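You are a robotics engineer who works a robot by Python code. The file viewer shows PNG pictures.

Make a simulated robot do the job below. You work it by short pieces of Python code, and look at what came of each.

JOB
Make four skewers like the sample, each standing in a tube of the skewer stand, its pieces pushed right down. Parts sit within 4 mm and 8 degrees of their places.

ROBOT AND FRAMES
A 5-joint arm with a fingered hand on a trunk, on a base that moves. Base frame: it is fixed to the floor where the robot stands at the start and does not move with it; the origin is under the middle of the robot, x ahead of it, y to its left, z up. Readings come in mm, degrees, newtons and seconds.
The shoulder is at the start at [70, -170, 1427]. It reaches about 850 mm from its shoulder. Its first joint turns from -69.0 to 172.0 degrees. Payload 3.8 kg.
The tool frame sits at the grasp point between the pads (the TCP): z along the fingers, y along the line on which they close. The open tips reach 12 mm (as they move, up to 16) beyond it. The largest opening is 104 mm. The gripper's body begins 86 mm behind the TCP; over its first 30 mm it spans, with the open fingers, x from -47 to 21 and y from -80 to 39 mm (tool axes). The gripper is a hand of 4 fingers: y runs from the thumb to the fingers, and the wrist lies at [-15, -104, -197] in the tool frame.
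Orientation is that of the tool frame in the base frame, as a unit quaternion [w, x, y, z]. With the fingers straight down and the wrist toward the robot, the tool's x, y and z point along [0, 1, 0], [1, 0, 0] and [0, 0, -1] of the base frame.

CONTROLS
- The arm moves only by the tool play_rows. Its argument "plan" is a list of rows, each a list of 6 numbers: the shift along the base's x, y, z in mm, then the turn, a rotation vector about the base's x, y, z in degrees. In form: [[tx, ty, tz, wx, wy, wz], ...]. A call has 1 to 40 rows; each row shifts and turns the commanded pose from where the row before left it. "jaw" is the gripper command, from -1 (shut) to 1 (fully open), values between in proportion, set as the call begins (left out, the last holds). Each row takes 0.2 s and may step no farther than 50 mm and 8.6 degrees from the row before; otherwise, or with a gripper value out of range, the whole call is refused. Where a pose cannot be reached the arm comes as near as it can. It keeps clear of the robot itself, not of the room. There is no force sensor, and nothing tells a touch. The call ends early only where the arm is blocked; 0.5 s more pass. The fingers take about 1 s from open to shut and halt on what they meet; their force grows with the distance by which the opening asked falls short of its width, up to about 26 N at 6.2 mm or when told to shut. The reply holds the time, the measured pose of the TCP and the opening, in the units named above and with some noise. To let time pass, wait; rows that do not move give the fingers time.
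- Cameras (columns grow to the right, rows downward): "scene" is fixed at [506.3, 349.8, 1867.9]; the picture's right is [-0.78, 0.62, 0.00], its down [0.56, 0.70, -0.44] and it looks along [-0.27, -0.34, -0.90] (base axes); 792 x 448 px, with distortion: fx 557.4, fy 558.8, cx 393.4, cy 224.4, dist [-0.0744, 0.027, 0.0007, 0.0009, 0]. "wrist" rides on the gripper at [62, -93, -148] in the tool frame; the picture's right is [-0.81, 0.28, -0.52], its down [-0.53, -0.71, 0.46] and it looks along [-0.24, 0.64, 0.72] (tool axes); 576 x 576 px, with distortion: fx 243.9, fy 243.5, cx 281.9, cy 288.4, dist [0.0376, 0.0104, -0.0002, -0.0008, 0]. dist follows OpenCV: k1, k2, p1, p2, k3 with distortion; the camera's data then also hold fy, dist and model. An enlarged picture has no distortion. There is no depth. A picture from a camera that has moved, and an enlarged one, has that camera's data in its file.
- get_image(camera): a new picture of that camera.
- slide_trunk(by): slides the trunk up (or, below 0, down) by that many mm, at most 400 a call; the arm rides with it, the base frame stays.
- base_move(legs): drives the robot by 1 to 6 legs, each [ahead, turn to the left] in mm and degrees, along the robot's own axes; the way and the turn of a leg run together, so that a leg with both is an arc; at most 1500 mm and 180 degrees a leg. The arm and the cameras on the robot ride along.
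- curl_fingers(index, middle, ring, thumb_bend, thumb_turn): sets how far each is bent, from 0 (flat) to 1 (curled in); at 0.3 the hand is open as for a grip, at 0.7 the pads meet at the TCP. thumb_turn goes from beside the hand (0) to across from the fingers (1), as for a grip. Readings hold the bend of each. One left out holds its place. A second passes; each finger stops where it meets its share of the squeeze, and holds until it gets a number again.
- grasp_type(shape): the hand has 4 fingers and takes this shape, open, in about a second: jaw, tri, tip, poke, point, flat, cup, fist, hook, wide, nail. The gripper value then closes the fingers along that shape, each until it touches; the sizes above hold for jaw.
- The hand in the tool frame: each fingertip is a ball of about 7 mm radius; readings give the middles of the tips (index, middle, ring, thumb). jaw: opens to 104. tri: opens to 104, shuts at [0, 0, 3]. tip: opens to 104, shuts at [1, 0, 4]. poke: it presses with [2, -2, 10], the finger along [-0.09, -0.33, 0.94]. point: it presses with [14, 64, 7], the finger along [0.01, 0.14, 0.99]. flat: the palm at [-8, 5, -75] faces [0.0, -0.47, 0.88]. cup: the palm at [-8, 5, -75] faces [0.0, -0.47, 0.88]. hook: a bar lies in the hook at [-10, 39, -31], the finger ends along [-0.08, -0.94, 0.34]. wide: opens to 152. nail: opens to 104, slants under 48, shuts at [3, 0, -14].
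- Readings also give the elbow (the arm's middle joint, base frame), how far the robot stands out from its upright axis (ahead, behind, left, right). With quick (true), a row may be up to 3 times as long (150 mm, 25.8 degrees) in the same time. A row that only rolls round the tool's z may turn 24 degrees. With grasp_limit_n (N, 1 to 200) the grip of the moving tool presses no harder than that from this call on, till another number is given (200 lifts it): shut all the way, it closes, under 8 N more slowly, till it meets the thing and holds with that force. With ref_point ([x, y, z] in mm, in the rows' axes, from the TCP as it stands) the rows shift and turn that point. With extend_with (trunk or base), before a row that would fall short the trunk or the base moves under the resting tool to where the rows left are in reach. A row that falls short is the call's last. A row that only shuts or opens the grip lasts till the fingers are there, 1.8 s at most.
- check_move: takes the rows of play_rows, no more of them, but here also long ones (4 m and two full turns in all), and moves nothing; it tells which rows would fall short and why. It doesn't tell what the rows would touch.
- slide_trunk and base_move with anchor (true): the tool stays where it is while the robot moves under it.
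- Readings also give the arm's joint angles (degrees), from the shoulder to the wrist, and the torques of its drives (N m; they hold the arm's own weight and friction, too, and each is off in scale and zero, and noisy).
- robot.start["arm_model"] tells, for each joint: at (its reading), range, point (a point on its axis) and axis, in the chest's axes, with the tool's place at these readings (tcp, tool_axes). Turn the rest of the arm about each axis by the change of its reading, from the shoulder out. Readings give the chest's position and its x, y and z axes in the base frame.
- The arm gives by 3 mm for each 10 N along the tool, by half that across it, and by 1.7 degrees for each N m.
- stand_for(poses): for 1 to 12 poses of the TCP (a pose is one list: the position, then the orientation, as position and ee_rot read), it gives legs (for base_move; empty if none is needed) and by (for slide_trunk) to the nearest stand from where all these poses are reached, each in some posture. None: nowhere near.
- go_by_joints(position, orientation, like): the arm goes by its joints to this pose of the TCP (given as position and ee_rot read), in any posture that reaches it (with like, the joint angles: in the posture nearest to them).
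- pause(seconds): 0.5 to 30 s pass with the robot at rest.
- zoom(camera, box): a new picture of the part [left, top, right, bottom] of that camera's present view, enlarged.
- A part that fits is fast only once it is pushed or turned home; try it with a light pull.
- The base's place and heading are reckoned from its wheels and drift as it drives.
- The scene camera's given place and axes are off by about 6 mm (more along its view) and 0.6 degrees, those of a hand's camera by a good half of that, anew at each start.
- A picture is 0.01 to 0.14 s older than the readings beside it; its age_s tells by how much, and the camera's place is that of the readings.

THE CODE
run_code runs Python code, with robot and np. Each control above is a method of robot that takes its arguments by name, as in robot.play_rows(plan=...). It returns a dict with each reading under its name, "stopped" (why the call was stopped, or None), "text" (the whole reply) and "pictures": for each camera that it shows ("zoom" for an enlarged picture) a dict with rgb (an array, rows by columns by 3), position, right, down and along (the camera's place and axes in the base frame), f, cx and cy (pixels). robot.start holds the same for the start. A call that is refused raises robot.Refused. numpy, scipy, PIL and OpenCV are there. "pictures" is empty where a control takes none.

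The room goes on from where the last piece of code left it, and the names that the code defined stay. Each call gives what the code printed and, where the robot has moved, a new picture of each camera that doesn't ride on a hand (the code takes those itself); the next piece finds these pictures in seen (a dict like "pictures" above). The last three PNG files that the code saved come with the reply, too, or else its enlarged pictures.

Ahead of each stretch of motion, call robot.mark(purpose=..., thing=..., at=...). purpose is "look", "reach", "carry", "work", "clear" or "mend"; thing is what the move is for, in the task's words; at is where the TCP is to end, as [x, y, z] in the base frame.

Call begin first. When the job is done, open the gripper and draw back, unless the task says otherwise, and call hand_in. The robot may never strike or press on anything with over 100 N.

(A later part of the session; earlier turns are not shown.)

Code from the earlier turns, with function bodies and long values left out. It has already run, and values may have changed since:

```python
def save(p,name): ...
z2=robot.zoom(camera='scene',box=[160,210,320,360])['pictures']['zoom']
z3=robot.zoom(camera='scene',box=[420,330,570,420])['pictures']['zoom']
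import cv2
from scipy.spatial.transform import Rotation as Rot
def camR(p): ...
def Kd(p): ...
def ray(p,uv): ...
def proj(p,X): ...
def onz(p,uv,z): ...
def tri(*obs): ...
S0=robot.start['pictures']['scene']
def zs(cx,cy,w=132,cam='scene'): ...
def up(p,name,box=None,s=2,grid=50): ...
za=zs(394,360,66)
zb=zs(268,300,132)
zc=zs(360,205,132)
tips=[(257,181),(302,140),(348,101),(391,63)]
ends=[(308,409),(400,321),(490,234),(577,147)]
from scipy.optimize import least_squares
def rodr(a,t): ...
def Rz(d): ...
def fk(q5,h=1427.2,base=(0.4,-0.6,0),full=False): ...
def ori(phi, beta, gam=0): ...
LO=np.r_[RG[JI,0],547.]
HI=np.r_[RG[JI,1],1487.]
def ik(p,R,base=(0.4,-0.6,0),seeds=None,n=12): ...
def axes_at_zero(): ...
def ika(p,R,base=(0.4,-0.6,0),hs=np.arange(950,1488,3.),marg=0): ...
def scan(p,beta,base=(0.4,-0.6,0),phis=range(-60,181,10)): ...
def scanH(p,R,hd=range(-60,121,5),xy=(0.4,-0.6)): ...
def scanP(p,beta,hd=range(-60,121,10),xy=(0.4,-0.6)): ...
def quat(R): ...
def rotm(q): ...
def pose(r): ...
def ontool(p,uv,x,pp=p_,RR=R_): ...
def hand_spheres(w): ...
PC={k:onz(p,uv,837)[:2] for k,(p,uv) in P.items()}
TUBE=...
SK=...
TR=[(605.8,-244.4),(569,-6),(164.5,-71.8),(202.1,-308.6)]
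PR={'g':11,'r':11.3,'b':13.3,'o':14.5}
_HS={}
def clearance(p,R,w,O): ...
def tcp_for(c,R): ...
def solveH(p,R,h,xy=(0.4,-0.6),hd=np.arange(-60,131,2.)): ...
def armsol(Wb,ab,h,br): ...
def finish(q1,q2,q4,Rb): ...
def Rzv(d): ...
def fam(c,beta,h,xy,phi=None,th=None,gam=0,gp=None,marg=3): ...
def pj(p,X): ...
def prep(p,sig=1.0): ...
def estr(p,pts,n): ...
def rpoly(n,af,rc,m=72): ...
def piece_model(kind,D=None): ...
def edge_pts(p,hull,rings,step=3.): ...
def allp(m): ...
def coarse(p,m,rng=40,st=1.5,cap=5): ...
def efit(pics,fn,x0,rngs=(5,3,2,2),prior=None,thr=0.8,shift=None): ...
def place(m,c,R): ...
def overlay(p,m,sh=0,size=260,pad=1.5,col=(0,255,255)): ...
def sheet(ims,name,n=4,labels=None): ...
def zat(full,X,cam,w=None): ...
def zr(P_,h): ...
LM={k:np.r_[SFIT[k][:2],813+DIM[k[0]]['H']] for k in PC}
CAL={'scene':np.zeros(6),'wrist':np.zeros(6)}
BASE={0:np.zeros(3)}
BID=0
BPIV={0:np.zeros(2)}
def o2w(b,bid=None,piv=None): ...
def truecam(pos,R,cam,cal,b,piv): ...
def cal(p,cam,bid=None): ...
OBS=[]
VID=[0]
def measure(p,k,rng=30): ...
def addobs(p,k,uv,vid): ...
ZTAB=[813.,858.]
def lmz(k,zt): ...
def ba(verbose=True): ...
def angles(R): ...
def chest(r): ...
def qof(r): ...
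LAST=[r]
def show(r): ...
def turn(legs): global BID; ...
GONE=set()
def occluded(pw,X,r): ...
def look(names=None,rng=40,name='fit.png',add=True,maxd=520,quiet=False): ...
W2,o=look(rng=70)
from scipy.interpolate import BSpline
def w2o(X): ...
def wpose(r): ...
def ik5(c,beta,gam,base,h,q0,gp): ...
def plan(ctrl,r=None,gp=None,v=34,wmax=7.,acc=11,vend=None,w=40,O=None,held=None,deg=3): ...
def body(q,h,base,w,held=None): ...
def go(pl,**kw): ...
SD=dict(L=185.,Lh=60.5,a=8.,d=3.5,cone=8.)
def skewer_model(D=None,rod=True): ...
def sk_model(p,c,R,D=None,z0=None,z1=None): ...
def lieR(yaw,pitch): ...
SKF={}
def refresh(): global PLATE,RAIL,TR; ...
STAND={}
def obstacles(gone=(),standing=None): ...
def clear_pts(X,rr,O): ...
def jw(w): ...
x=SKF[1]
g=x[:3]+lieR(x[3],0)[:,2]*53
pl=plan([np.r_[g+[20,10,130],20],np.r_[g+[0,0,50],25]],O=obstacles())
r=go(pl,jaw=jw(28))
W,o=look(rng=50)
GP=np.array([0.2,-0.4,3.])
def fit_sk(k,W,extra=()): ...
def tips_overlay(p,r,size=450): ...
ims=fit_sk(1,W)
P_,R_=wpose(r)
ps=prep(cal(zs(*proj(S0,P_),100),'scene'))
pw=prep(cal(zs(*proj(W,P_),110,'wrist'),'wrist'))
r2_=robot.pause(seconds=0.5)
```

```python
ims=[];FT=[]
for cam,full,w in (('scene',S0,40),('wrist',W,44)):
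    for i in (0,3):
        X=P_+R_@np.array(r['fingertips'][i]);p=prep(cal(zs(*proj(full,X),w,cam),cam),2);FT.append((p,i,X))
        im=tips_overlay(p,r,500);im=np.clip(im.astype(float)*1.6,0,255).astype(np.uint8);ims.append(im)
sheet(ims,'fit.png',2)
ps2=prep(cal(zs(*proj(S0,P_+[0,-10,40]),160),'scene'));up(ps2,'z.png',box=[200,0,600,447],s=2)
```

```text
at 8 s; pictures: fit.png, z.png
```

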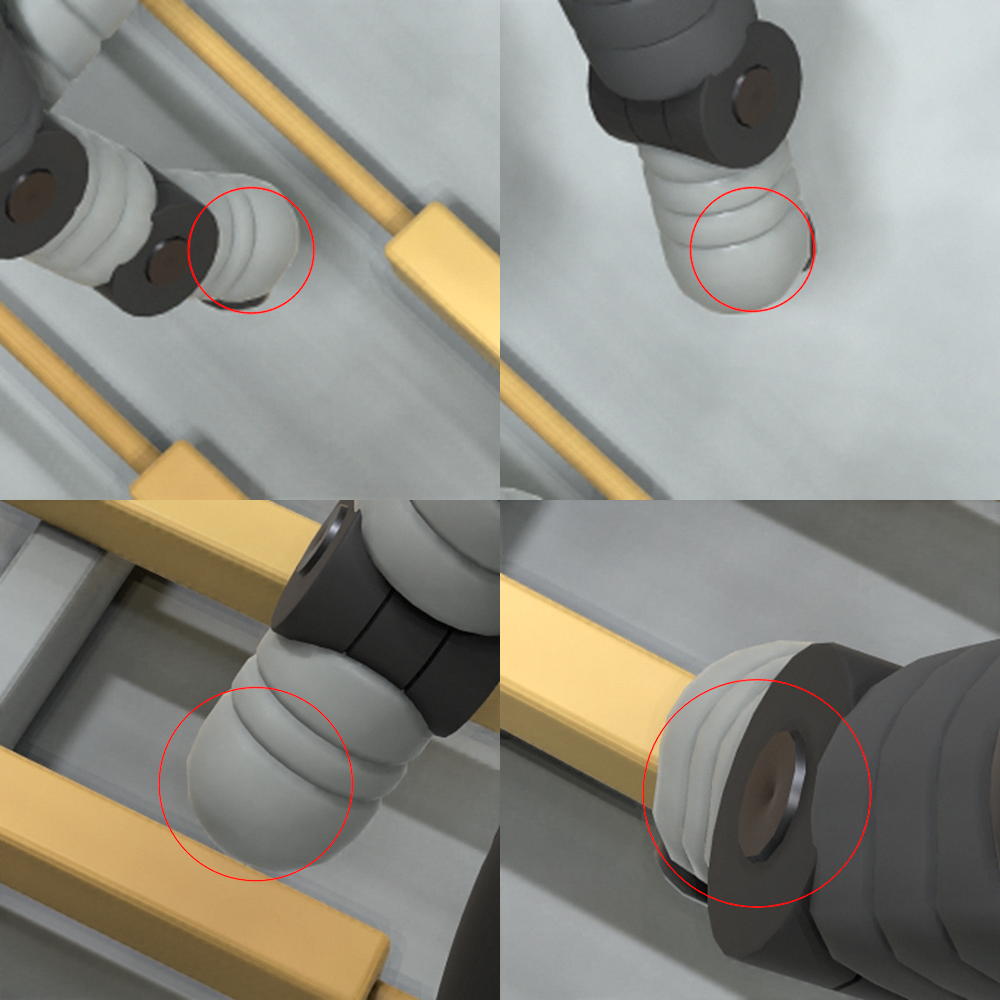

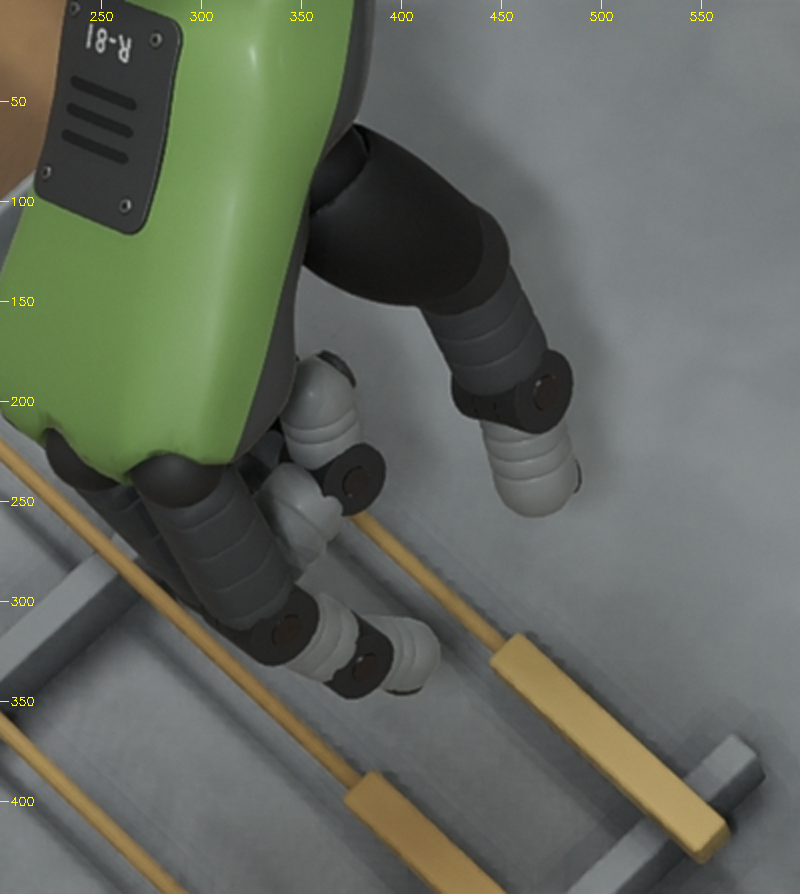

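```python
FOBS=[]
po,Ro=pose(r)
for (p,i,X),off,sg in zip(FT,[(-15,-12),(-16,-6),(26,-5),(26,-8)],[.6,.6,.4,.7]):
    uv=pj(p,X)[0]+np.array(off)*p['rgb'].shape[0]/500
    FOBS.append(dict(cam=p['cam'],bid=BID,pos=p['raw'][0],R=p['raw'][1],X=po+Ro@np.array(r['fingertips'][i]),xy=(uv-[p['cx'],p['cy']])/p['f'],sg=sg))
def ba(verbose=True):
    ks=sorted({o['k'] for o in OBS});bids=sorted({o['bid'] for o in OBS if o['cam']=='wrist'}-{0});vids=sorted({o['vid'] for o in OBS if o['cam']=='wrist'})
    x0=np.r_[CAL['scene'],CAL['wrist'],ZTAB,np.concatenate([LM[k] for k in ks]),np.concatenate([BASE[b] for b in bids]+[[]]),np.zeros(6*len(vids))]
    iL=14;iB=iL+3*len(ks);iV=iB+3*len(bids)
    G={}
    for o in OBS: G.setdefault((o['cam'],o['vid'] if o['cam']=='wrist' else 0,o['bid'] if o['cam']=='wrist' else 0),[]).append(o)
    GG=[(g,os[0]['pos'],os[0]['R'],np.array([ks.index(o['k']) for o in os]),np.array([o['xy'] for o in os]),os) for g,os in G.items()]
    def gb(x,bid): return np.zeros(3) if bid==0 else x[iB+3*bids.index(bid):][:3]
    def res(x,det=False):
        L=x[iL:iB].reshape(-1,3);out=[];D=[]
        for (cam,vid,bid),pos,R,ii,xy,os in GG:
            c=x[:6] if cam=='scene' else x[6:12]+x[iV+6*vids.index(vid):][:6]
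            P_,R_=truecam(pos,R,cam,c,gb(x,bid),BPIV[bid]);Xc=(L[ii]-P_)@R_;e=Xc[:,:2]/Xc[:,2:]-xy
            d=np.linalg.norm(Xc,axis=1);mm=e*(Xc[:,2]**2/d)[:,None]
            out.append((mm/(0.12+d*.0002)[:,None]).ravel())
            if det:D+=[(cam,vid,o['k'],round(float(np.linalg.norm(m)),2)) for o,m in zip(os,mm)]
        for o in FOBS:
            b=gb(x,o['bid']);A,t=o2w(b,o['bid']);P_,R_=truecam(o['pos'],o['R'],o['cam'],x[:6] if o['cam']=='scene' else x[6:12],b,BPIV[o['bid']])
            Xc=(A@o['X']+t-P_)@R_;m=Xc[:2]-o['xy']*Xc[2];out.append(m/o['sg'])
            if det:D.append((o['cam'],'F',o['bid'],round(float(np.linalg.norm(m)),2)))
        if det:return D
        return np.concatenate(out)
    def pri(x):
        L=x[iL:iB].reshape(-1,3)
        o=[x[:6]/[4,4,8,.45,.45,.45],x[6:12]/[2.5,2.5,4,.3,.3,.3],[(L[i,2]-lmz(k,x[12:14]))/.25 for i,k in enumerate(ks) if lmz(k,x[12:14]) is not None],[(x[13]-x[12]-45)/10],
           (x[iV:].reshape(-1,6)/[.2,.2,.2,.05,.05,.05]).ravel(),((x[iB:iV]-x0[iB:iV]).reshape(-1,3)/[10,10,2]).ravel(),[(L[i,2]-LM[k][2])/20 for i,k in enumerate(ks)]]
        return np.concatenate(o)
    def f(x):
        r_=res(x);return np.r_[np.sign(r_)*np.sqrt(2*4*(np.sqrt(1+r_**2/4)-1)),pri(x)]
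    q=least_squares(f,x0,max_nfev=12,x_scale='jac');x=q.x
    sd=np.sqrt(np.diag(np.linalg.pinv(q.jac.T@q.jac)))
    CAL['scene']=x[:6].copy();CAL['wrist']=x[6:12].copy();ZTAB[:]=x[12:14]
    for i,k in enumerate(ks):LM[k]=x[iL+3*i:][:3].copy()
    for i,b in enumerate(bids):BASE[b]=x[iB+3*i:][:3].copy()
    if verbose:
        with np.printoptions(precision=2):
            print('scene',x[:6],sd[:6]);print('wrist',x[6:12],sd[6:12]);print('z',x[12:14],sd[12:14]);print('base',{b:BASE[b] for b in bids[-4:]})
        D=res(x,True);print('n',len(D),'rms',np.sqrt(np.mean([d[3]**2 for d in D])).round(2),sorted(D,key=lambda d:-d[3])[:6])
ba();refresh();cal(W,'wrist');ims=fit_sk(1,W);sheet(ims,'fit.png',3)
P_,R_=wpose(r);cal(ps2,'scene')
for n,uv,x in [('idip',(382,332),10),('ipip',(343,314),13),('imcp',(288,240),9),('tip',(473,195),10),('tmcp',(430,135),3),('tbase',(375,85),5),('mdip',(378,241),0),('mtip',(361,195),-9)]:
    print(n,ontool(ps2,uv,x,P_,R_))
x=SKF[1];g=x[:3]+lieR(x[3],0)[:,2]*53;print(g)
for b in (25,28,31): pl=plan([np.r_[g+[0,0,25],b],np.r_[g,b]],O=obstacles(['sk1']),w=28,vend=6)
```

```text
scene [-1.17  3.9   3.1  -0.45 -0.09 -0.01] [2.99 3.16 3.43 0.15 0.15 0.17]
wrist [-2.23 -0.92 -1.35  0.07  0.17  0.13] [0.58 0.48 0.75 0.1  0.15 0.1 ]
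z [801.63 847.76] [0.91 7.09]
base {1: array([-1.15,  0.51,  0.34])}
n 39 rms 0.14 [('scene', 'F', 1, 0.53), ('wrist', 'F', 1, 0.43), ('scene', 'F', 1, 0.32), ('scene', 0, 'g1', 0.16), ('scene', 0, 'r4', 0.16), ('wrist', 'F', 1, 0.16)]
1 [432.9 -48.3 823.6 -80.5  -0.2] 0.2535743108205705 [np.float64(1.0), np.float64(0.4), np.float64(0.19), np.float64(0.48)]
idip [ 10.   30.1 -12.1]
ipip [ 13.   36.4 -35.8]
imcp [  9.   30.6 -75. ]
tip [ 10.  -32.3 -18.5]
tmcp [  3.  -37.5 -48.3]
tbase [  5.  -33.7 -85.7]
mdip [  0.    4.5 -33.1]
mtip [ -9.   -5.3 -46.1]
[ 441.7 -100.6  823.6]
rows 6 ikerr 0.00 jmarg 19 end q [-38.1  40.3  84.7  -6.1  85.3] ang [ 7.8 25.   0. ] clear (3.2, 'sk2', 0, 60, 11.9) | every row is in reach
rows 6 ikerr 0.00 jmarg 19 end q [-37.9  40.1  82.6  -2.   87.2] ang [ 7.3 28.   0. ] clear (3.2, 'sk2', 0, 60, 12.0) | every row is in reach
rows 6 ikerr 0.00 jmarg 19 end q [-37.6  39.7  80.3   2.2  89. ] ang [ 6.8 31.  -0. ] clear (3.2, 'sk2', 1, 60, 12.1) | every row is in reach
at 8 s; pictures: scene, fit.png
```

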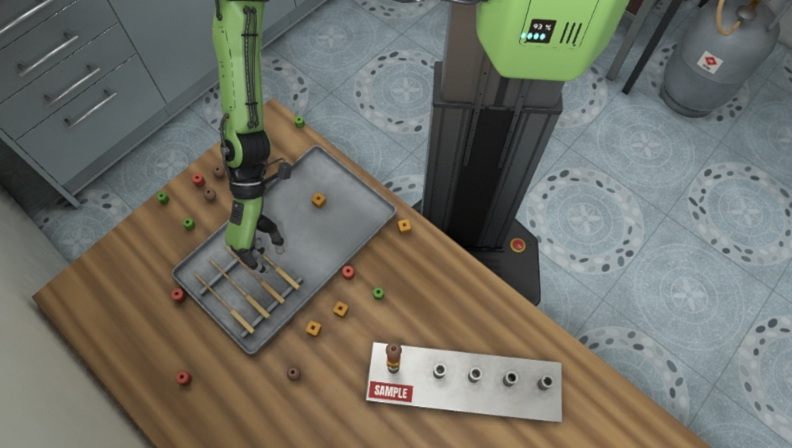

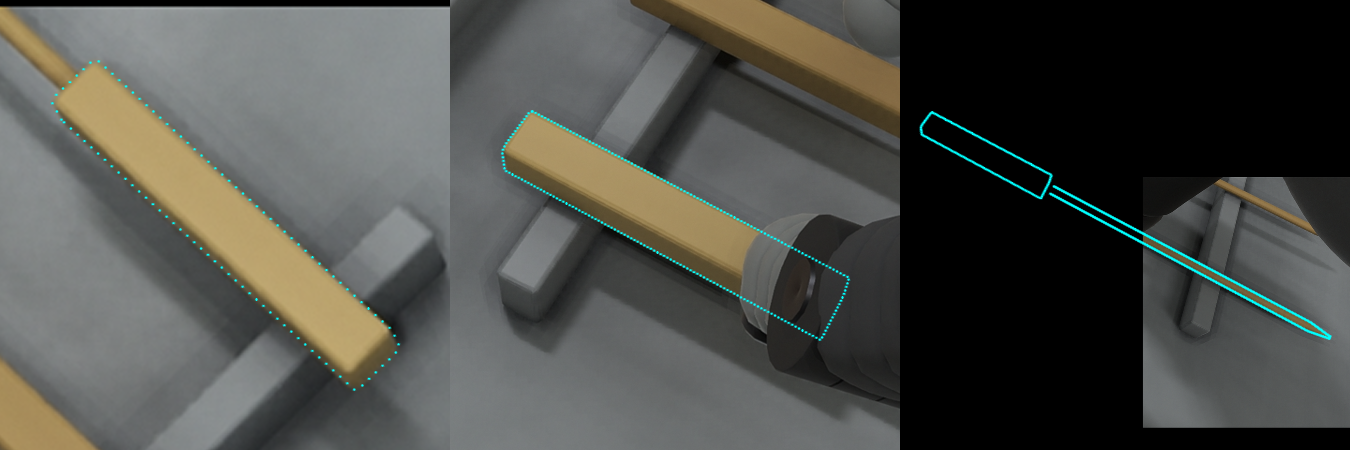

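```python
def hand_spheres(w):
    y=w/2+7.3; k=np.clip((104-w)/76,0,1.2)
    it=np.array([.3,y,3.7]);im=np.array([9,30,-75.]); tt=np.array([0.2,-y-.8,2.4]);tb=np.array([5,-33,-85.])
    idp=np.array([2,y-6+14.7*k,-11.5]); ipp=np.array([4.5,43-6.6*k,-34-2*k])
    tip=np.array([1,-y+4-14.5*k,-14-4.5*k]); tm=np.array([3,-44+6.5*k,-50])
    caps=[(it,idp,7,8),(idp,ipp,8.5,9.5),(ipp,im,10,10.5),(tt,tip,7.8,9),(tip,tm,9.5,11),(tm,tb,15,18),
     ((-9,28,-78),(-9,22,-38),10,10),((-9,22,-38),(-9,4.5,-33),9.5,8.5),((-9,4.5,-33),(-9,-3,-47),8.5,7.5),
     ((-28,24,-80),(-27,19,-43),10,10),((-27,19,-43),(-25.5,1,-40),9.5,8.5),((-25.5,1,-40),(-25,-7.5,-55),8.5,7.5),
     ((7,22,-82),(2,-50,-128),16,20),((-30,20,-82),(-30,-50,-128),17,18),((-10,22,-82),(-15,-50,-128),18,20),
     ((-15,-66,-143),(-15,-104,-197),46,46),((65,-101,-157),(65,-101,-157.1),22,22),((20,-85,-150),(65,-101,-157),6,6)]
    C=[];Rr=[];ID=[]
    for k,(a,b,r0,r1) in enumerate(caps):
        a=np.array(a,float);b=np.array(b,float);n=max(2,int(np.linalg.norm(b-a)/(0.6*min(r0,r1)))+1)
        for t in np.linspace(0,1,n): C.append(a+(b-a)*t);Rr.append(r0+(r1-r0)*t);ID.append(k)
    return np.array(C),np.array(Rr),np.array(ID)
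_HS.clear();GP=np.array([0.2,-0.4,3.2])
pl=plan([np.r_[g+[0,0,25],25],np.r_[g,25]],O=obstacles(['sk1']),w=22,vend=6)
robot.mark(purpose='reach',thing='skewer',at=[float(v) for v in pl['p']])
r=go(pl,jaw=jw(22));print(r['fingertips'])
W,o=look(rng=20,name=None);P_,R_=wpose(r);print('pinch',P_+R_@GP,g)
ps=prep(cal(zs(*proj(S0,P_),100),'scene'));pw=prep(cal(zs(*proj(W,P_),130,'wrist'),'wrist'))
sheet([tips_overlay(ps,r,600),tips_overlay(pw,r,600)],'fit.png',2)
```

```text
rows 6 ikerr 0.00 jmarg 19 end q [-38.1  40.3  84.7  -6.1  85.3] ang [ 7.8 25.  -0. ] clear (2.3, 'sk2', 0, 60, 14.6) | every row is in reach
t 9.2 stop None tcp [ 441.8 -106.2  827.5] ang [ 7.6 25.2 -0. ] w 20.7 q [-38.3  40.4  84.6  -5.6  85.5] chest [-47.  -21.   47.4] 1426.6 tq [-1.24, 7.86, 3.11, 0.3, 0.1]
   miss [-1.12 -0.74  1.08] [0.22 0.   0.09]
[[0.4, 18.3, 4.7], [-8.6, -4.5, -47.0], [-24.7, -7.4, -55.5], [1.1, -19.4, 3.2]]
r3 [-3.1  2.5 -0.8] 0.26 0.96 3.7 True
o1 [-2.5  2.7 -0.4] 0.25 1.0 4.0 True
o2 [-2.9  2.8 -0.3] 0.25 1.0 4.0 True
r4 [-2.6  1.1 -0.1] 0.26 1.0 4.3 True
b4 [-3.   1.2 -0.1] 0.25 0.98 2.7 True
pinch [ 440.5 -101.3  824.7] [ 441.7 -100.6  823.6]
at 9 s; pictures: scene, fit.png
```

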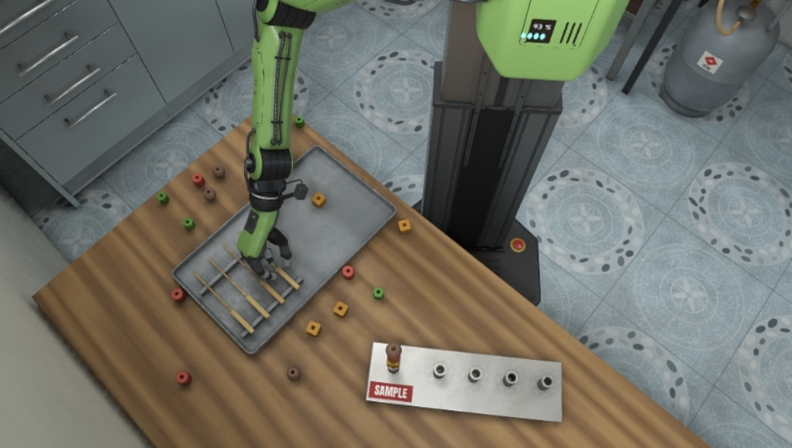

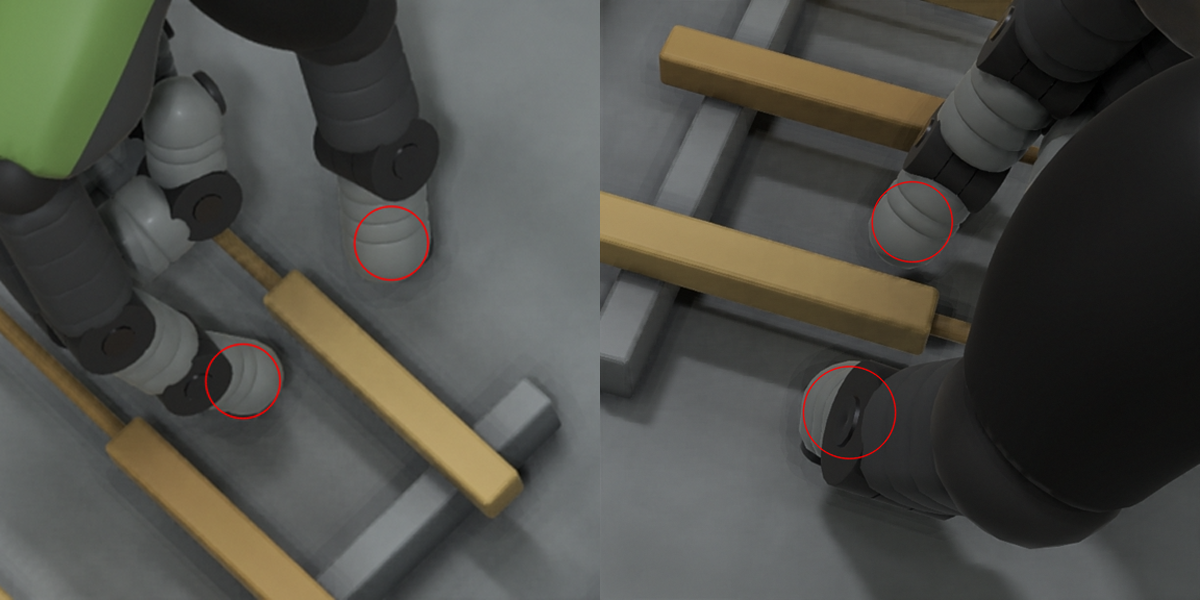

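```python
r=show(robot.play_rows(plan=[[0,0,0,0,0,0]],jaw=-1,grasp_limit_n=14));print(r['fingertips'],r['bend'])
W=cal(robot.get_image(camera='wrist')['pictures']['wrist'],'wrist');P_,R_=wpose(r)
ps=prep(cal(zs(*proj(S0,P_),100),'scene'));pw=prep(cal(zs(*proj(W,P_),130,'wrist'),'wrist'))
sheet([tips_overlay(ps,r,600),tips_overlay(pw,r,600)],'fit.png',2)
ba();refresh()
base,h=chest(r)
for k in (1,2,3,4): print(k,fam([*w2o([*TUBE[k],0])[:2],915],-65,h,base[:2],phi=135.2-BASE[BID][2]))
```

```text
t 10.7 stop None tcp [ 442.2 -106.3  827.3] ang [ 7.6 25.2 -0. ] w 4.5 q [-38.2  40.4  84.5  -5.6  85.4] chest [-46.9 -21.   47.4] 1426.6 tq [-1.59, 7.34, 3.19, 0.38, 0.13]
[[2.5, 6.9, 3.8], [-9.2, -2.3, -52.0], [-25.5, -7.2, -59.3], [-1.3, -11.4, 2.2]] [0.69, 0.96, 0.98, 0.66, 1.0]
scene [-1.51  4.34  1.82 -0.45 -0.06  0.03] [2.94 3.13 3.   0.15 0.15 0.17]
wrist [-2.14 -1.11 -1.36  0.04  0.17  0.16] [0.55 0.45 0.71 0.09 0.15 0.1 ]
z [801.33 847.05] [0.8  7.08]
base {1: array([-0.66,  0.79,  0.33])}
n 44 rms 0.14 [('wrist', 'F', 1, 0.5), ('scene', 'F', 1, 0.45), ('scene', 'F', 1, 0.39), ('wrist', 'F', 1, 0.27), ('scene', 0, 'r4', 0.2), ('scene', 0, 'g1', 0.16)]
1 [(np.float64(134.87), np.float64(76.21), array([-38.1,  24.1, 102.6,   7.1, -54.4]))]
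2 [(np.float64(134.87), np.float64(80.1), array([-35. ,  15.8, 104.4,   1.4, -60.6]))]
3 [(np.float64(134.87), np.float64(83.13), array([-30.6,   7.4, 104.3,  -3.4, -67.5]))]
4 [(np.float64(134.87), np.float64(84.72), array([-24.9,  -1.1, 101.8,  -6.7, -75.4]))]
at 11 s; pictures: scene, fit.png
```

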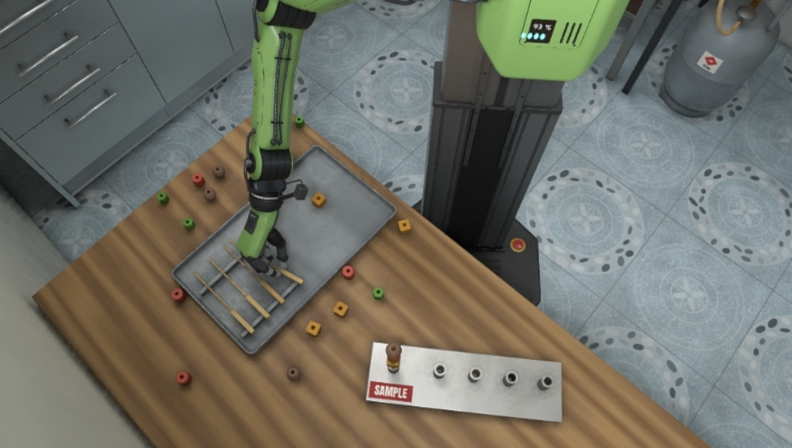

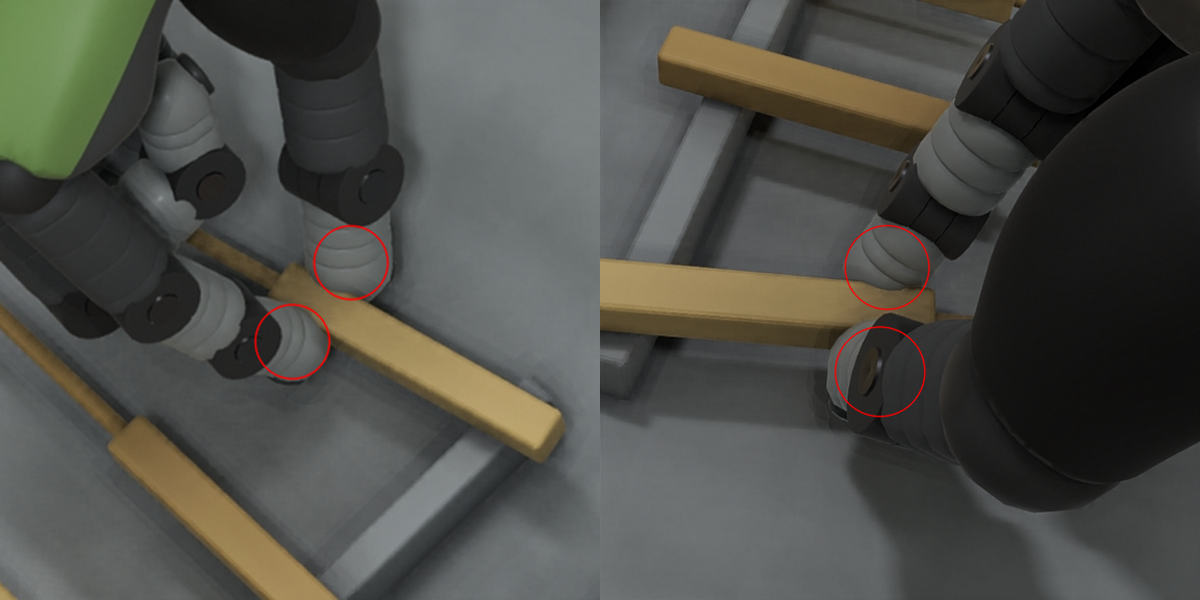

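```python
SC=cal(robot.get_image(camera='scene')['pictures']['scene'],'scene')
x0=SKF[1][:5].copy();ax=lieR(x0[3]+13,0)[:,2];x0[:3]=g+[-1,0,0]-ax*53;x0[3]+=13
pa=prep(cal(zs(*proj(W,x0[:3]+ax*25),110,'wrist'),'wrist'));pb=prep(cal(zs(*proj(W,x0[:3]+ax*160),160,'wrist'),'wrist'));pc=prep(cal(zs(*proj(S0,x0[:3]+ax*80),150),'scene'))
pics=[ps,pc,pa,pb]
def fn(x,j): return sk_model(pics[j],x[:3],lieR(x[3],x[4])@Rz(x[5]))
x,e_,ok=efit(pics,fn,np.r_[x0,0],rngs=(14,8,5,3,2),prior=lambda x:(x-np.r_[x0,0])*.05);print(x,e_,ok)
sheet([overlay(pics[j],fn(x,j) if j in (1,3) else (fn(x,j)[0],[]),size=500,pad=1.2) for j in range(4)],'fit.png',2);up(W,'w.png',s=1.5)
```

```text
[419.6 -52.2 824.8 -67.9  -0.1 -13.3] 0.49335486433499287 [np.float64(0.51), np.float64(0.58), np.float64(0.25), np.float64(0.03)]
at 11 s; pictures: fit.png, w.png
```

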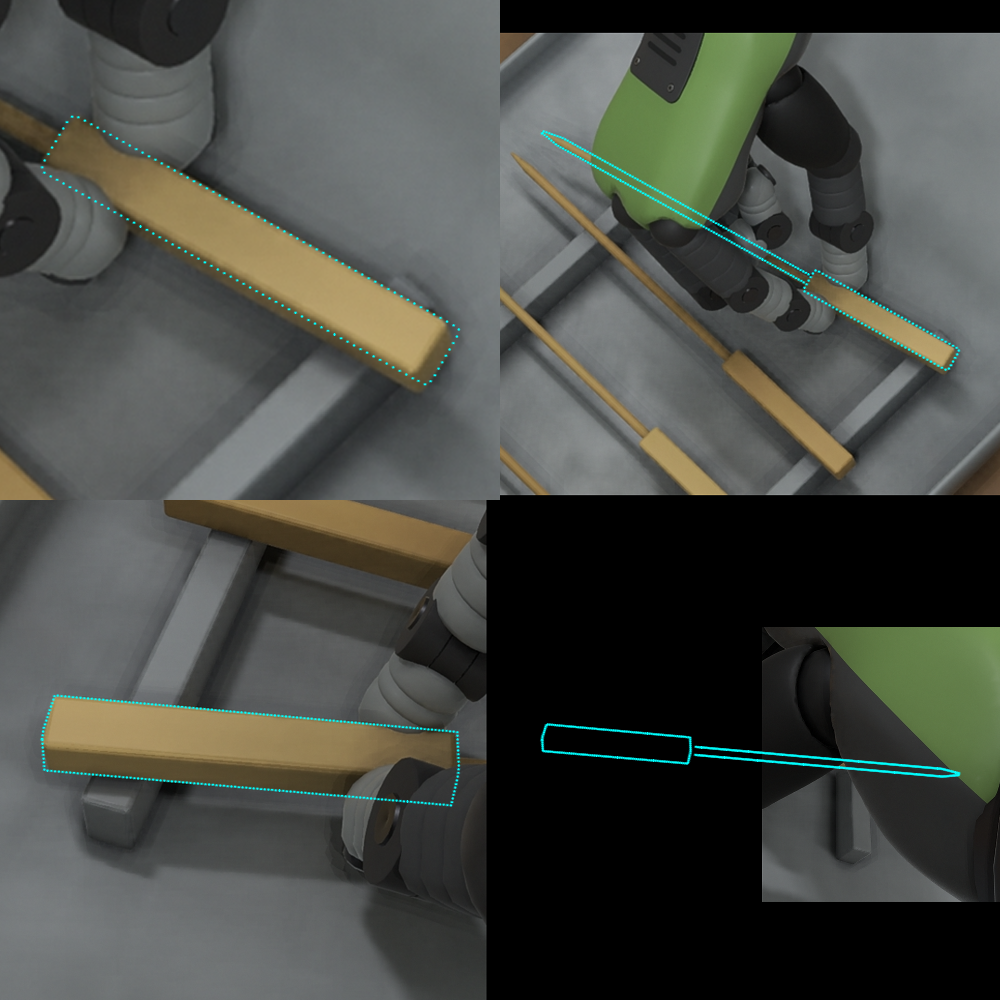

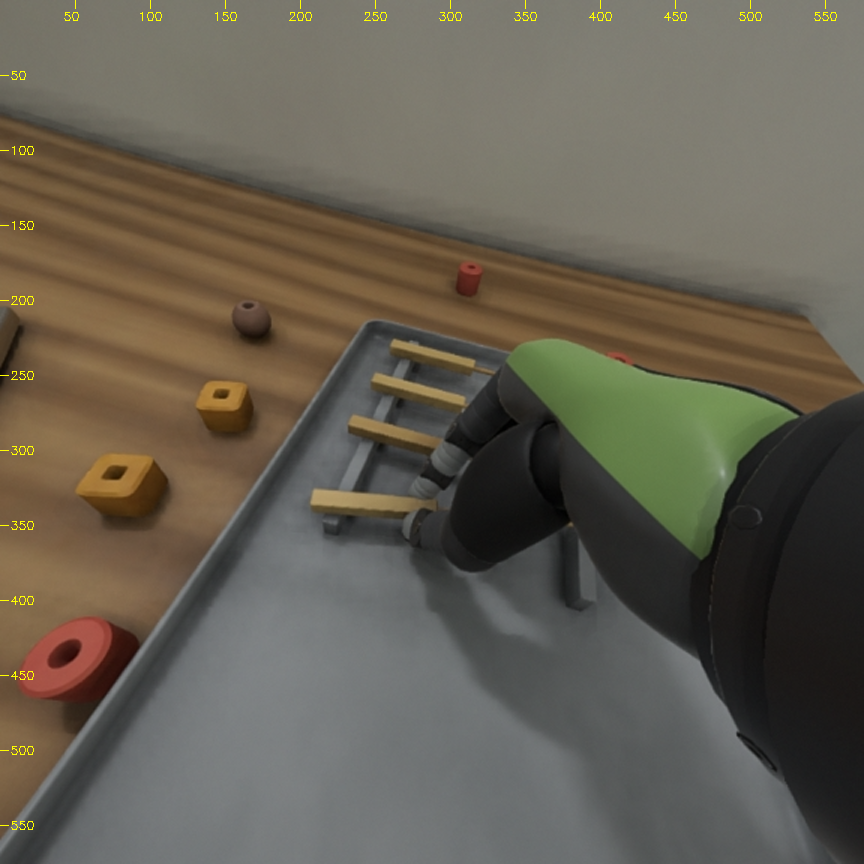

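```python
def bg(d): d=d/np.linalg.norm(d);return float(np.degrees(np.arcsin(d[0]))),float(np.degrees(np.arctan2(-d[1],-d[2])))
HE=R_.T@(x[:3]-P_);HD=R_.T@lieR(x[3],x[4])[:,2];print(HE,HD*100,bg(HD))
def held_sk(HE,HD):
    s=np.r_[np.arange(4,60,5.),np.arange(62,186,4.)];return HE+s[:,None]*HD,np.where(s<61,5.,2.)
def sweep(dth,q,O,w=10,held=None,r=None,h=None):
    base,h0=chest(r or LAST[0]);h=h or h0;A,t_=o2w(BASE[BID]);cl=(1e9,)
    for a in np.linspace(0,dth,int(abs(dth))+2):
        X,rr,ID=body(q,h,(base[0],base[1],base[2]+a),w,held);tt,oo=clear_pts(X@A.T+t_,rr,O)
        if oo[0]<cl[0]:cl=(round(float(oo[0]),1),oo[1],int(ID[oo[2]]),round(a))
    return cl
def about(X,dth):
    "world point X turned about the base by dth"
    A,t_=o2w(BASE[BID]);c=A@np.r_[chest(LAST[0])[0][:2],0]+t_;return c+Rz(dth)@(np.array(X,float)-c)
b_,g_=bg(HD);base,h=chest(r);gpk=HE+HD*53
for ph in (120,135,150):
  for z in (915,862): print(ph,z,fam(w2o([*TUBE[4],z]),b_,h,base[:2],phi=ph,gam=g_,gp=gpk))
for th in (80,85,90):
    for z in (915,862):
        for ph,t,q in fam(w2o([*TUBE[4],z]),b_,h,base[:2],th=th,gam=g_,gp=gpk):
            Pq,Rq=fk(q,h,(base[0],base[1],th));yy=Rq[:,1];print(th,z,ph,q,'pinch heading',np.degrees(np.arctan2(yy[1],yy[0])).round(1),sweep(0,q,obstacles(['sk1']),r=dict(r,**{'chest axes':Rz(th).T})))
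```

```text
[ 47.2 -14.7  24.9] [-87.8  24.5 -41.1] (-61.42324774050024, -30.873297020534732)
120 915 [(np.float64(120.0), np.float64(94.61), array([-31.2,  15.6,  96.4,  15.1, -49.7]))]
120 862 [(np.float64(120.0), np.float64(96.4), array([-26.9,  13.5,  81.6,  25.3, -51. ]))]
135 915 [(np.float64(135.0), np.float64(102.14), array([-36.6,  27.8,  92.4,  26.4, -40.8]))]
135 862 [(np.float64(135.0), np.float64(105.88), array([-32.3,  23.8,  77. ,  36.6, -42.9]))]
150 915 [(np.float64(150.0), np.float64(109.43), array([-41.1,  36.9,  84.9,  40.9, -35.9]))]
150 862 [(np.float64(150.0), np.float64(115.44), array([-36.6,  31. ,  67.7,  51.8, -38.4]))]
80 915 98.16 [-22.5  -6.9  94.    8.2 -69.7] pinch heading 125.9 (58.1, 'tube4', 3, 0)
80 862 98.92 [-18.   -5.3  78.9  18.7 -68.4] pinch heading 126.6 (5.1, 'tube4', 3, 0)
85 915 104.7 [-25.    0.2  95.9   8.7 -63. ] pinch heading 132.4 (58.1, 'tube4', 3, 0)
85 862 104.67 [-20.4   0.2  80.9  19.1 -63.1] pinch heading 132.4 (5.1, 'tube4', 3, 0)
90 915 112.12 [-28.1   8.   96.8  11.  -56.1] pinch heading 139.8 (58.1, 'tube4', 3, 0)
90 862 110.98 [-23.1   5.9  82.   20.9 -57.7] pinch heading 138.7 (5.1, 'tube4', 3, 0)
at 11 s; pictures: none, as the robot has not moved
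```

```python
GONE.add('sk1');HELD=held_sk(HE,HD);dth=39
def radial(X,rad,z):
    A,t_=o2w(BASE[BID]);c=(A@np.r_[chest(LAST[0])[0][:2],0]+t_)[:2];d=np.array(X[:2])-c;return np.r_[c+d/np.linalg.norm(d)*rad,z]
e=radial(about([*TUBE[4],0],-dth),392,950);c0=P_+R_@gpk;print(c0,e)
pl=plan([np.r_[c0+[0,0,50],25,0],np.r_[c0+[-10,20,140],5,-5],np.r_[e+[20,-40,15],-45,-22],np.r_[e,b_,g_]],gp=gpk,O=obstacles(),w=10,held=HELD,v=30,wmax=7.5,acc=8)
print(sweep(dth,pl['q'],obstacles(),held=HELD))
X,rr,ID=body(pl['q'],h,base,10,HELD);print(X[:,2].min())
```

```text
[ 439.6 -101.3  824.7] [317.6 122.3 950. ]
rows 27 ikerr 0.00 jmarg 12 end q [-38.4  -7.3 108.7   9.5 -69.1] ang [ 63.9 -61.4 -30.9] clear (1.1, 'rail', 30, 0, 15.8) | would fall short: row 25, 26, 27 (row 25: the arm would meet the robot's body; short by 10.0 mm and 3.0 degrees; no clear posture reaches the last pose from here; with extend_with the robot looks for a place from which the rows are in reach)
(57.6, 'stack0', 0, 3)
900.9999981527315
at 11 s; pictures: scene
```

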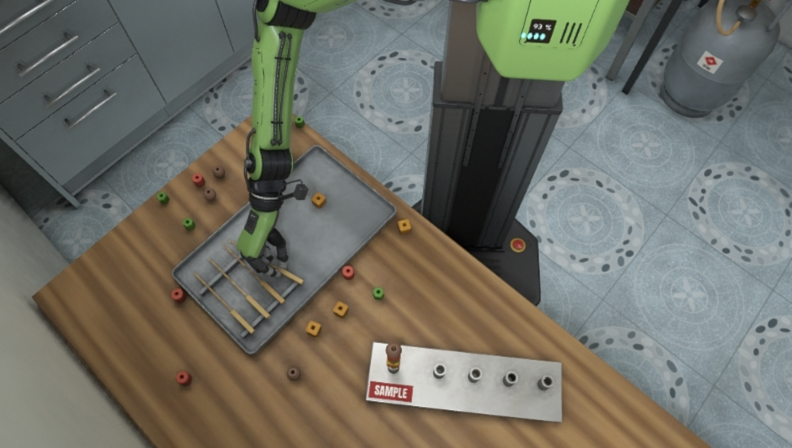

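```python
e=radial(about([*TUBE[4],0],-dth-11),398,950)
pl=plan([np.r_[c0+[0,0,50],25,0],np.r_[c0+[-10,15,135],5,-5],np.r_[e+[20,-35,15],-45,-22],np.r_[e,b_,g_]],gp=gpk,O=obstacles(),w=10,held=HELD,v=32,wmax=8.,acc=9)
sw=sweep(dth,pl['q'],obstacles(),held=HELD);print(e,sw)
if pl['ok'] and sw[0]>35:
    robot.mark(purpose='carry',thing='skewer',at=[float(v) for v in w2o([*TUBE[4],862])])
    r=go(pl);print(r['fingertips'])
    W,o=look(rng=25);up(W,'w.png',s=1.5)
```

```text
rows 25 ikerr 0.00 jmarg 9 end q [-44.6  17.2 108.3  17.1 -50.9] ang [ 77.4 -61.4 -30.9] clear (1.1, 'rail', 30, 0, 15.8) | every row is in reach
[344.   51.1 950. ] (55.6, 'stack0', 3, 18)
t 16.9 stop None tcp [344.2  49.3 952.4] ang [ 76.7 -61.1 -31.4] w 4.6 q [-44.4  17.9 108.3  17.  -49.9] chest [-48.9 -20.8  47.4] 1425.3 tq [-3.19, 1.87, 5.25, 0.78, 0.18]
   miss [1.97 0.77 0.13] [0.32 0.23 0.12]
[[3.6, 7.6, 4.0], [-8.1, -2.8, -58.5], [-24.4, -4.1, -65.0], [-0.3, -10.8, 2.5]]
g3 [ 0.7 -2.4 -0.3] 0.26 1.0 4.7 True
o1 [ 0.9 -5.3  1. ] 0.28 0.82 3.7 True
o2 [ 0.4 -4.8 -2.2] 0.26 0.96 2.9 True
b4 [ 1.8 -4.3  0.4] 0.29 0.82 3.0 True
at 17 s; pictures: scene, fit.png, w.png
```

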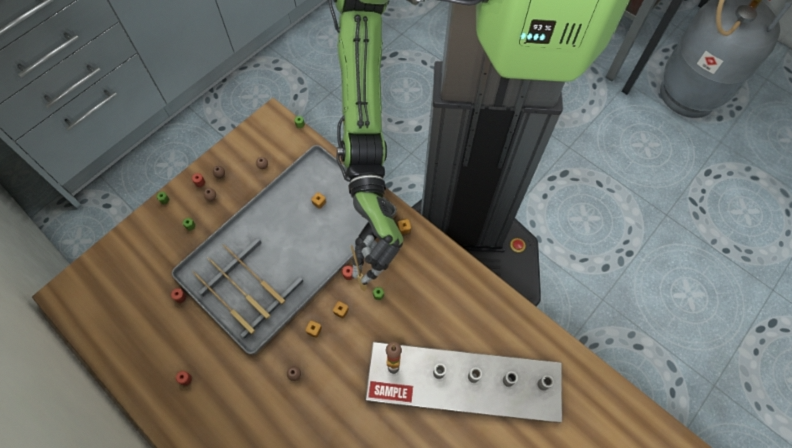

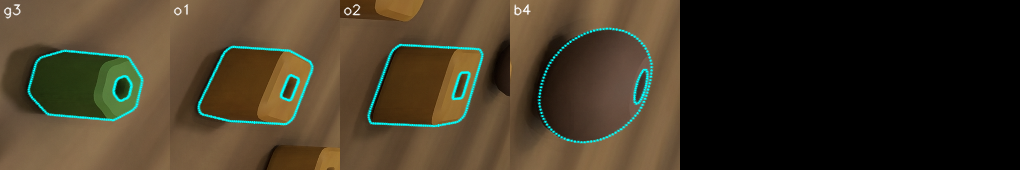

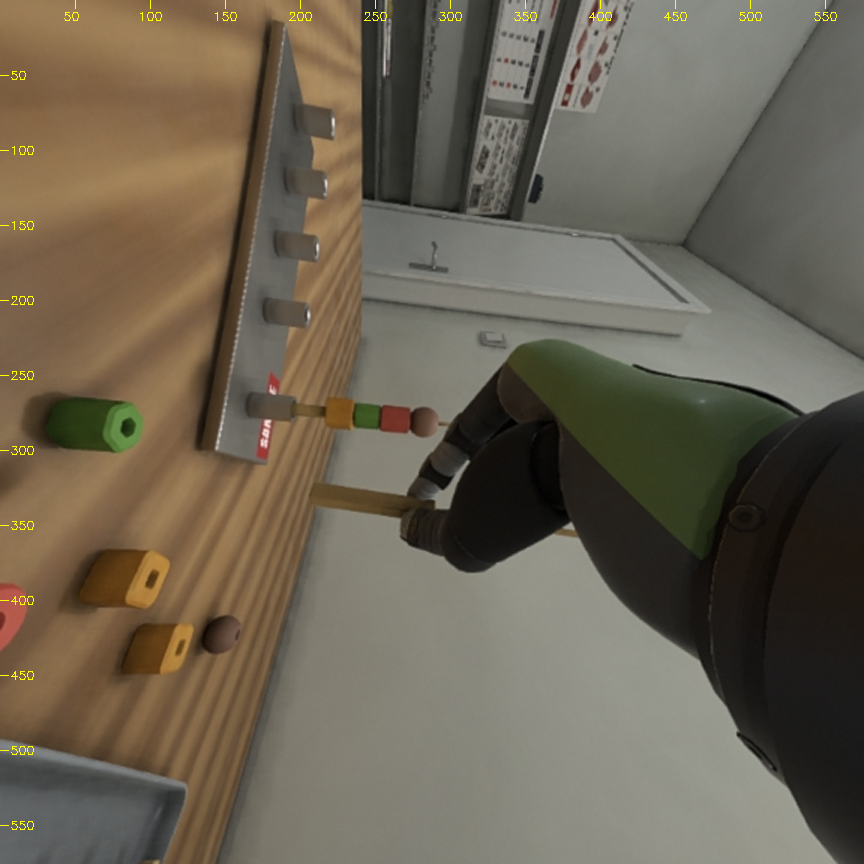

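```python
ba();refresh();cal(W,'wrist')
psm=prep(cal(zs(232,275,150,'wrist'),'wrist'));up(psm,'sample.png',s=2,box=[0,180,576,400])
pt=prep(cal(zs(208,185,110,'wrist'),'wrist'));up(pt,'tubes.png',s=1.6)
def fit_held(r,HE,HD,name='fit.png',W=None):
    W=W or cal(robot.get_image(camera='wrist')['pictures']['wrist'],'wrist');P_,R_=wpose(r)
    E=P_+R_@HE;D_=R_@HD
    pa=prep(cal(zs(*proj(W,E+D_*28),110,'wrist'),'wrist'));pb=prep(cal(zs(*proj(W,E+D_*135),130,'wrist'),'wrist'));pc=prep(cal(zs(*proj(S0,E+D_*90),132),'scene'))
    return pa,pb,pc
pa,pb,pc=fit_held(r,HE,HD,W=W)
P_,R_=wpose(r)
def frame(d,y):
    d=d/np.linalg.norm(d);y=y-d*(y@d);y/=np.linalg.norm(y);return np.c_[np.cross(y,d),y,d]
m=lambda p:sk_model(p,P_+R_@HE,R_@frame(HD,np.array([0,1.,0])))
sheet([overlay(pa,(m(pa)[0],[]),size=450,pad=1.3),overlay(pb,m(pb),size=450,pad=1.1),overlay(pc,m(pc),size=450,pad=1.6)],'fit.png',3)
```

```text
scene [-0.92  4.65  1.17 -0.42 -0.05 -0.03] [2.86 3.07 2.49 0.14 0.14 0.14]
wrist [-1.94 -0.95 -1.61  0.06  0.1   0.14] [0.43 0.36 0.44 0.08 0.09 0.08]
z [801.24 846.64] [0.39 7.07]
base {1: array([-1.07,  1.08,  0.33])}
n 48 rms 0.13 [('scene', 'F', 1, 0.53), ('scene', 'F', 1, 0.35), ('wrist', 'F', 1, 0.31), ('wrist', 'F', 1, 0.23), ('scene', 0, 'r4', 0.19), ('scene', 0, 'g1', 0.17)]
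at 17 s; pictures: sample.png, tubes.png, fit.png
```

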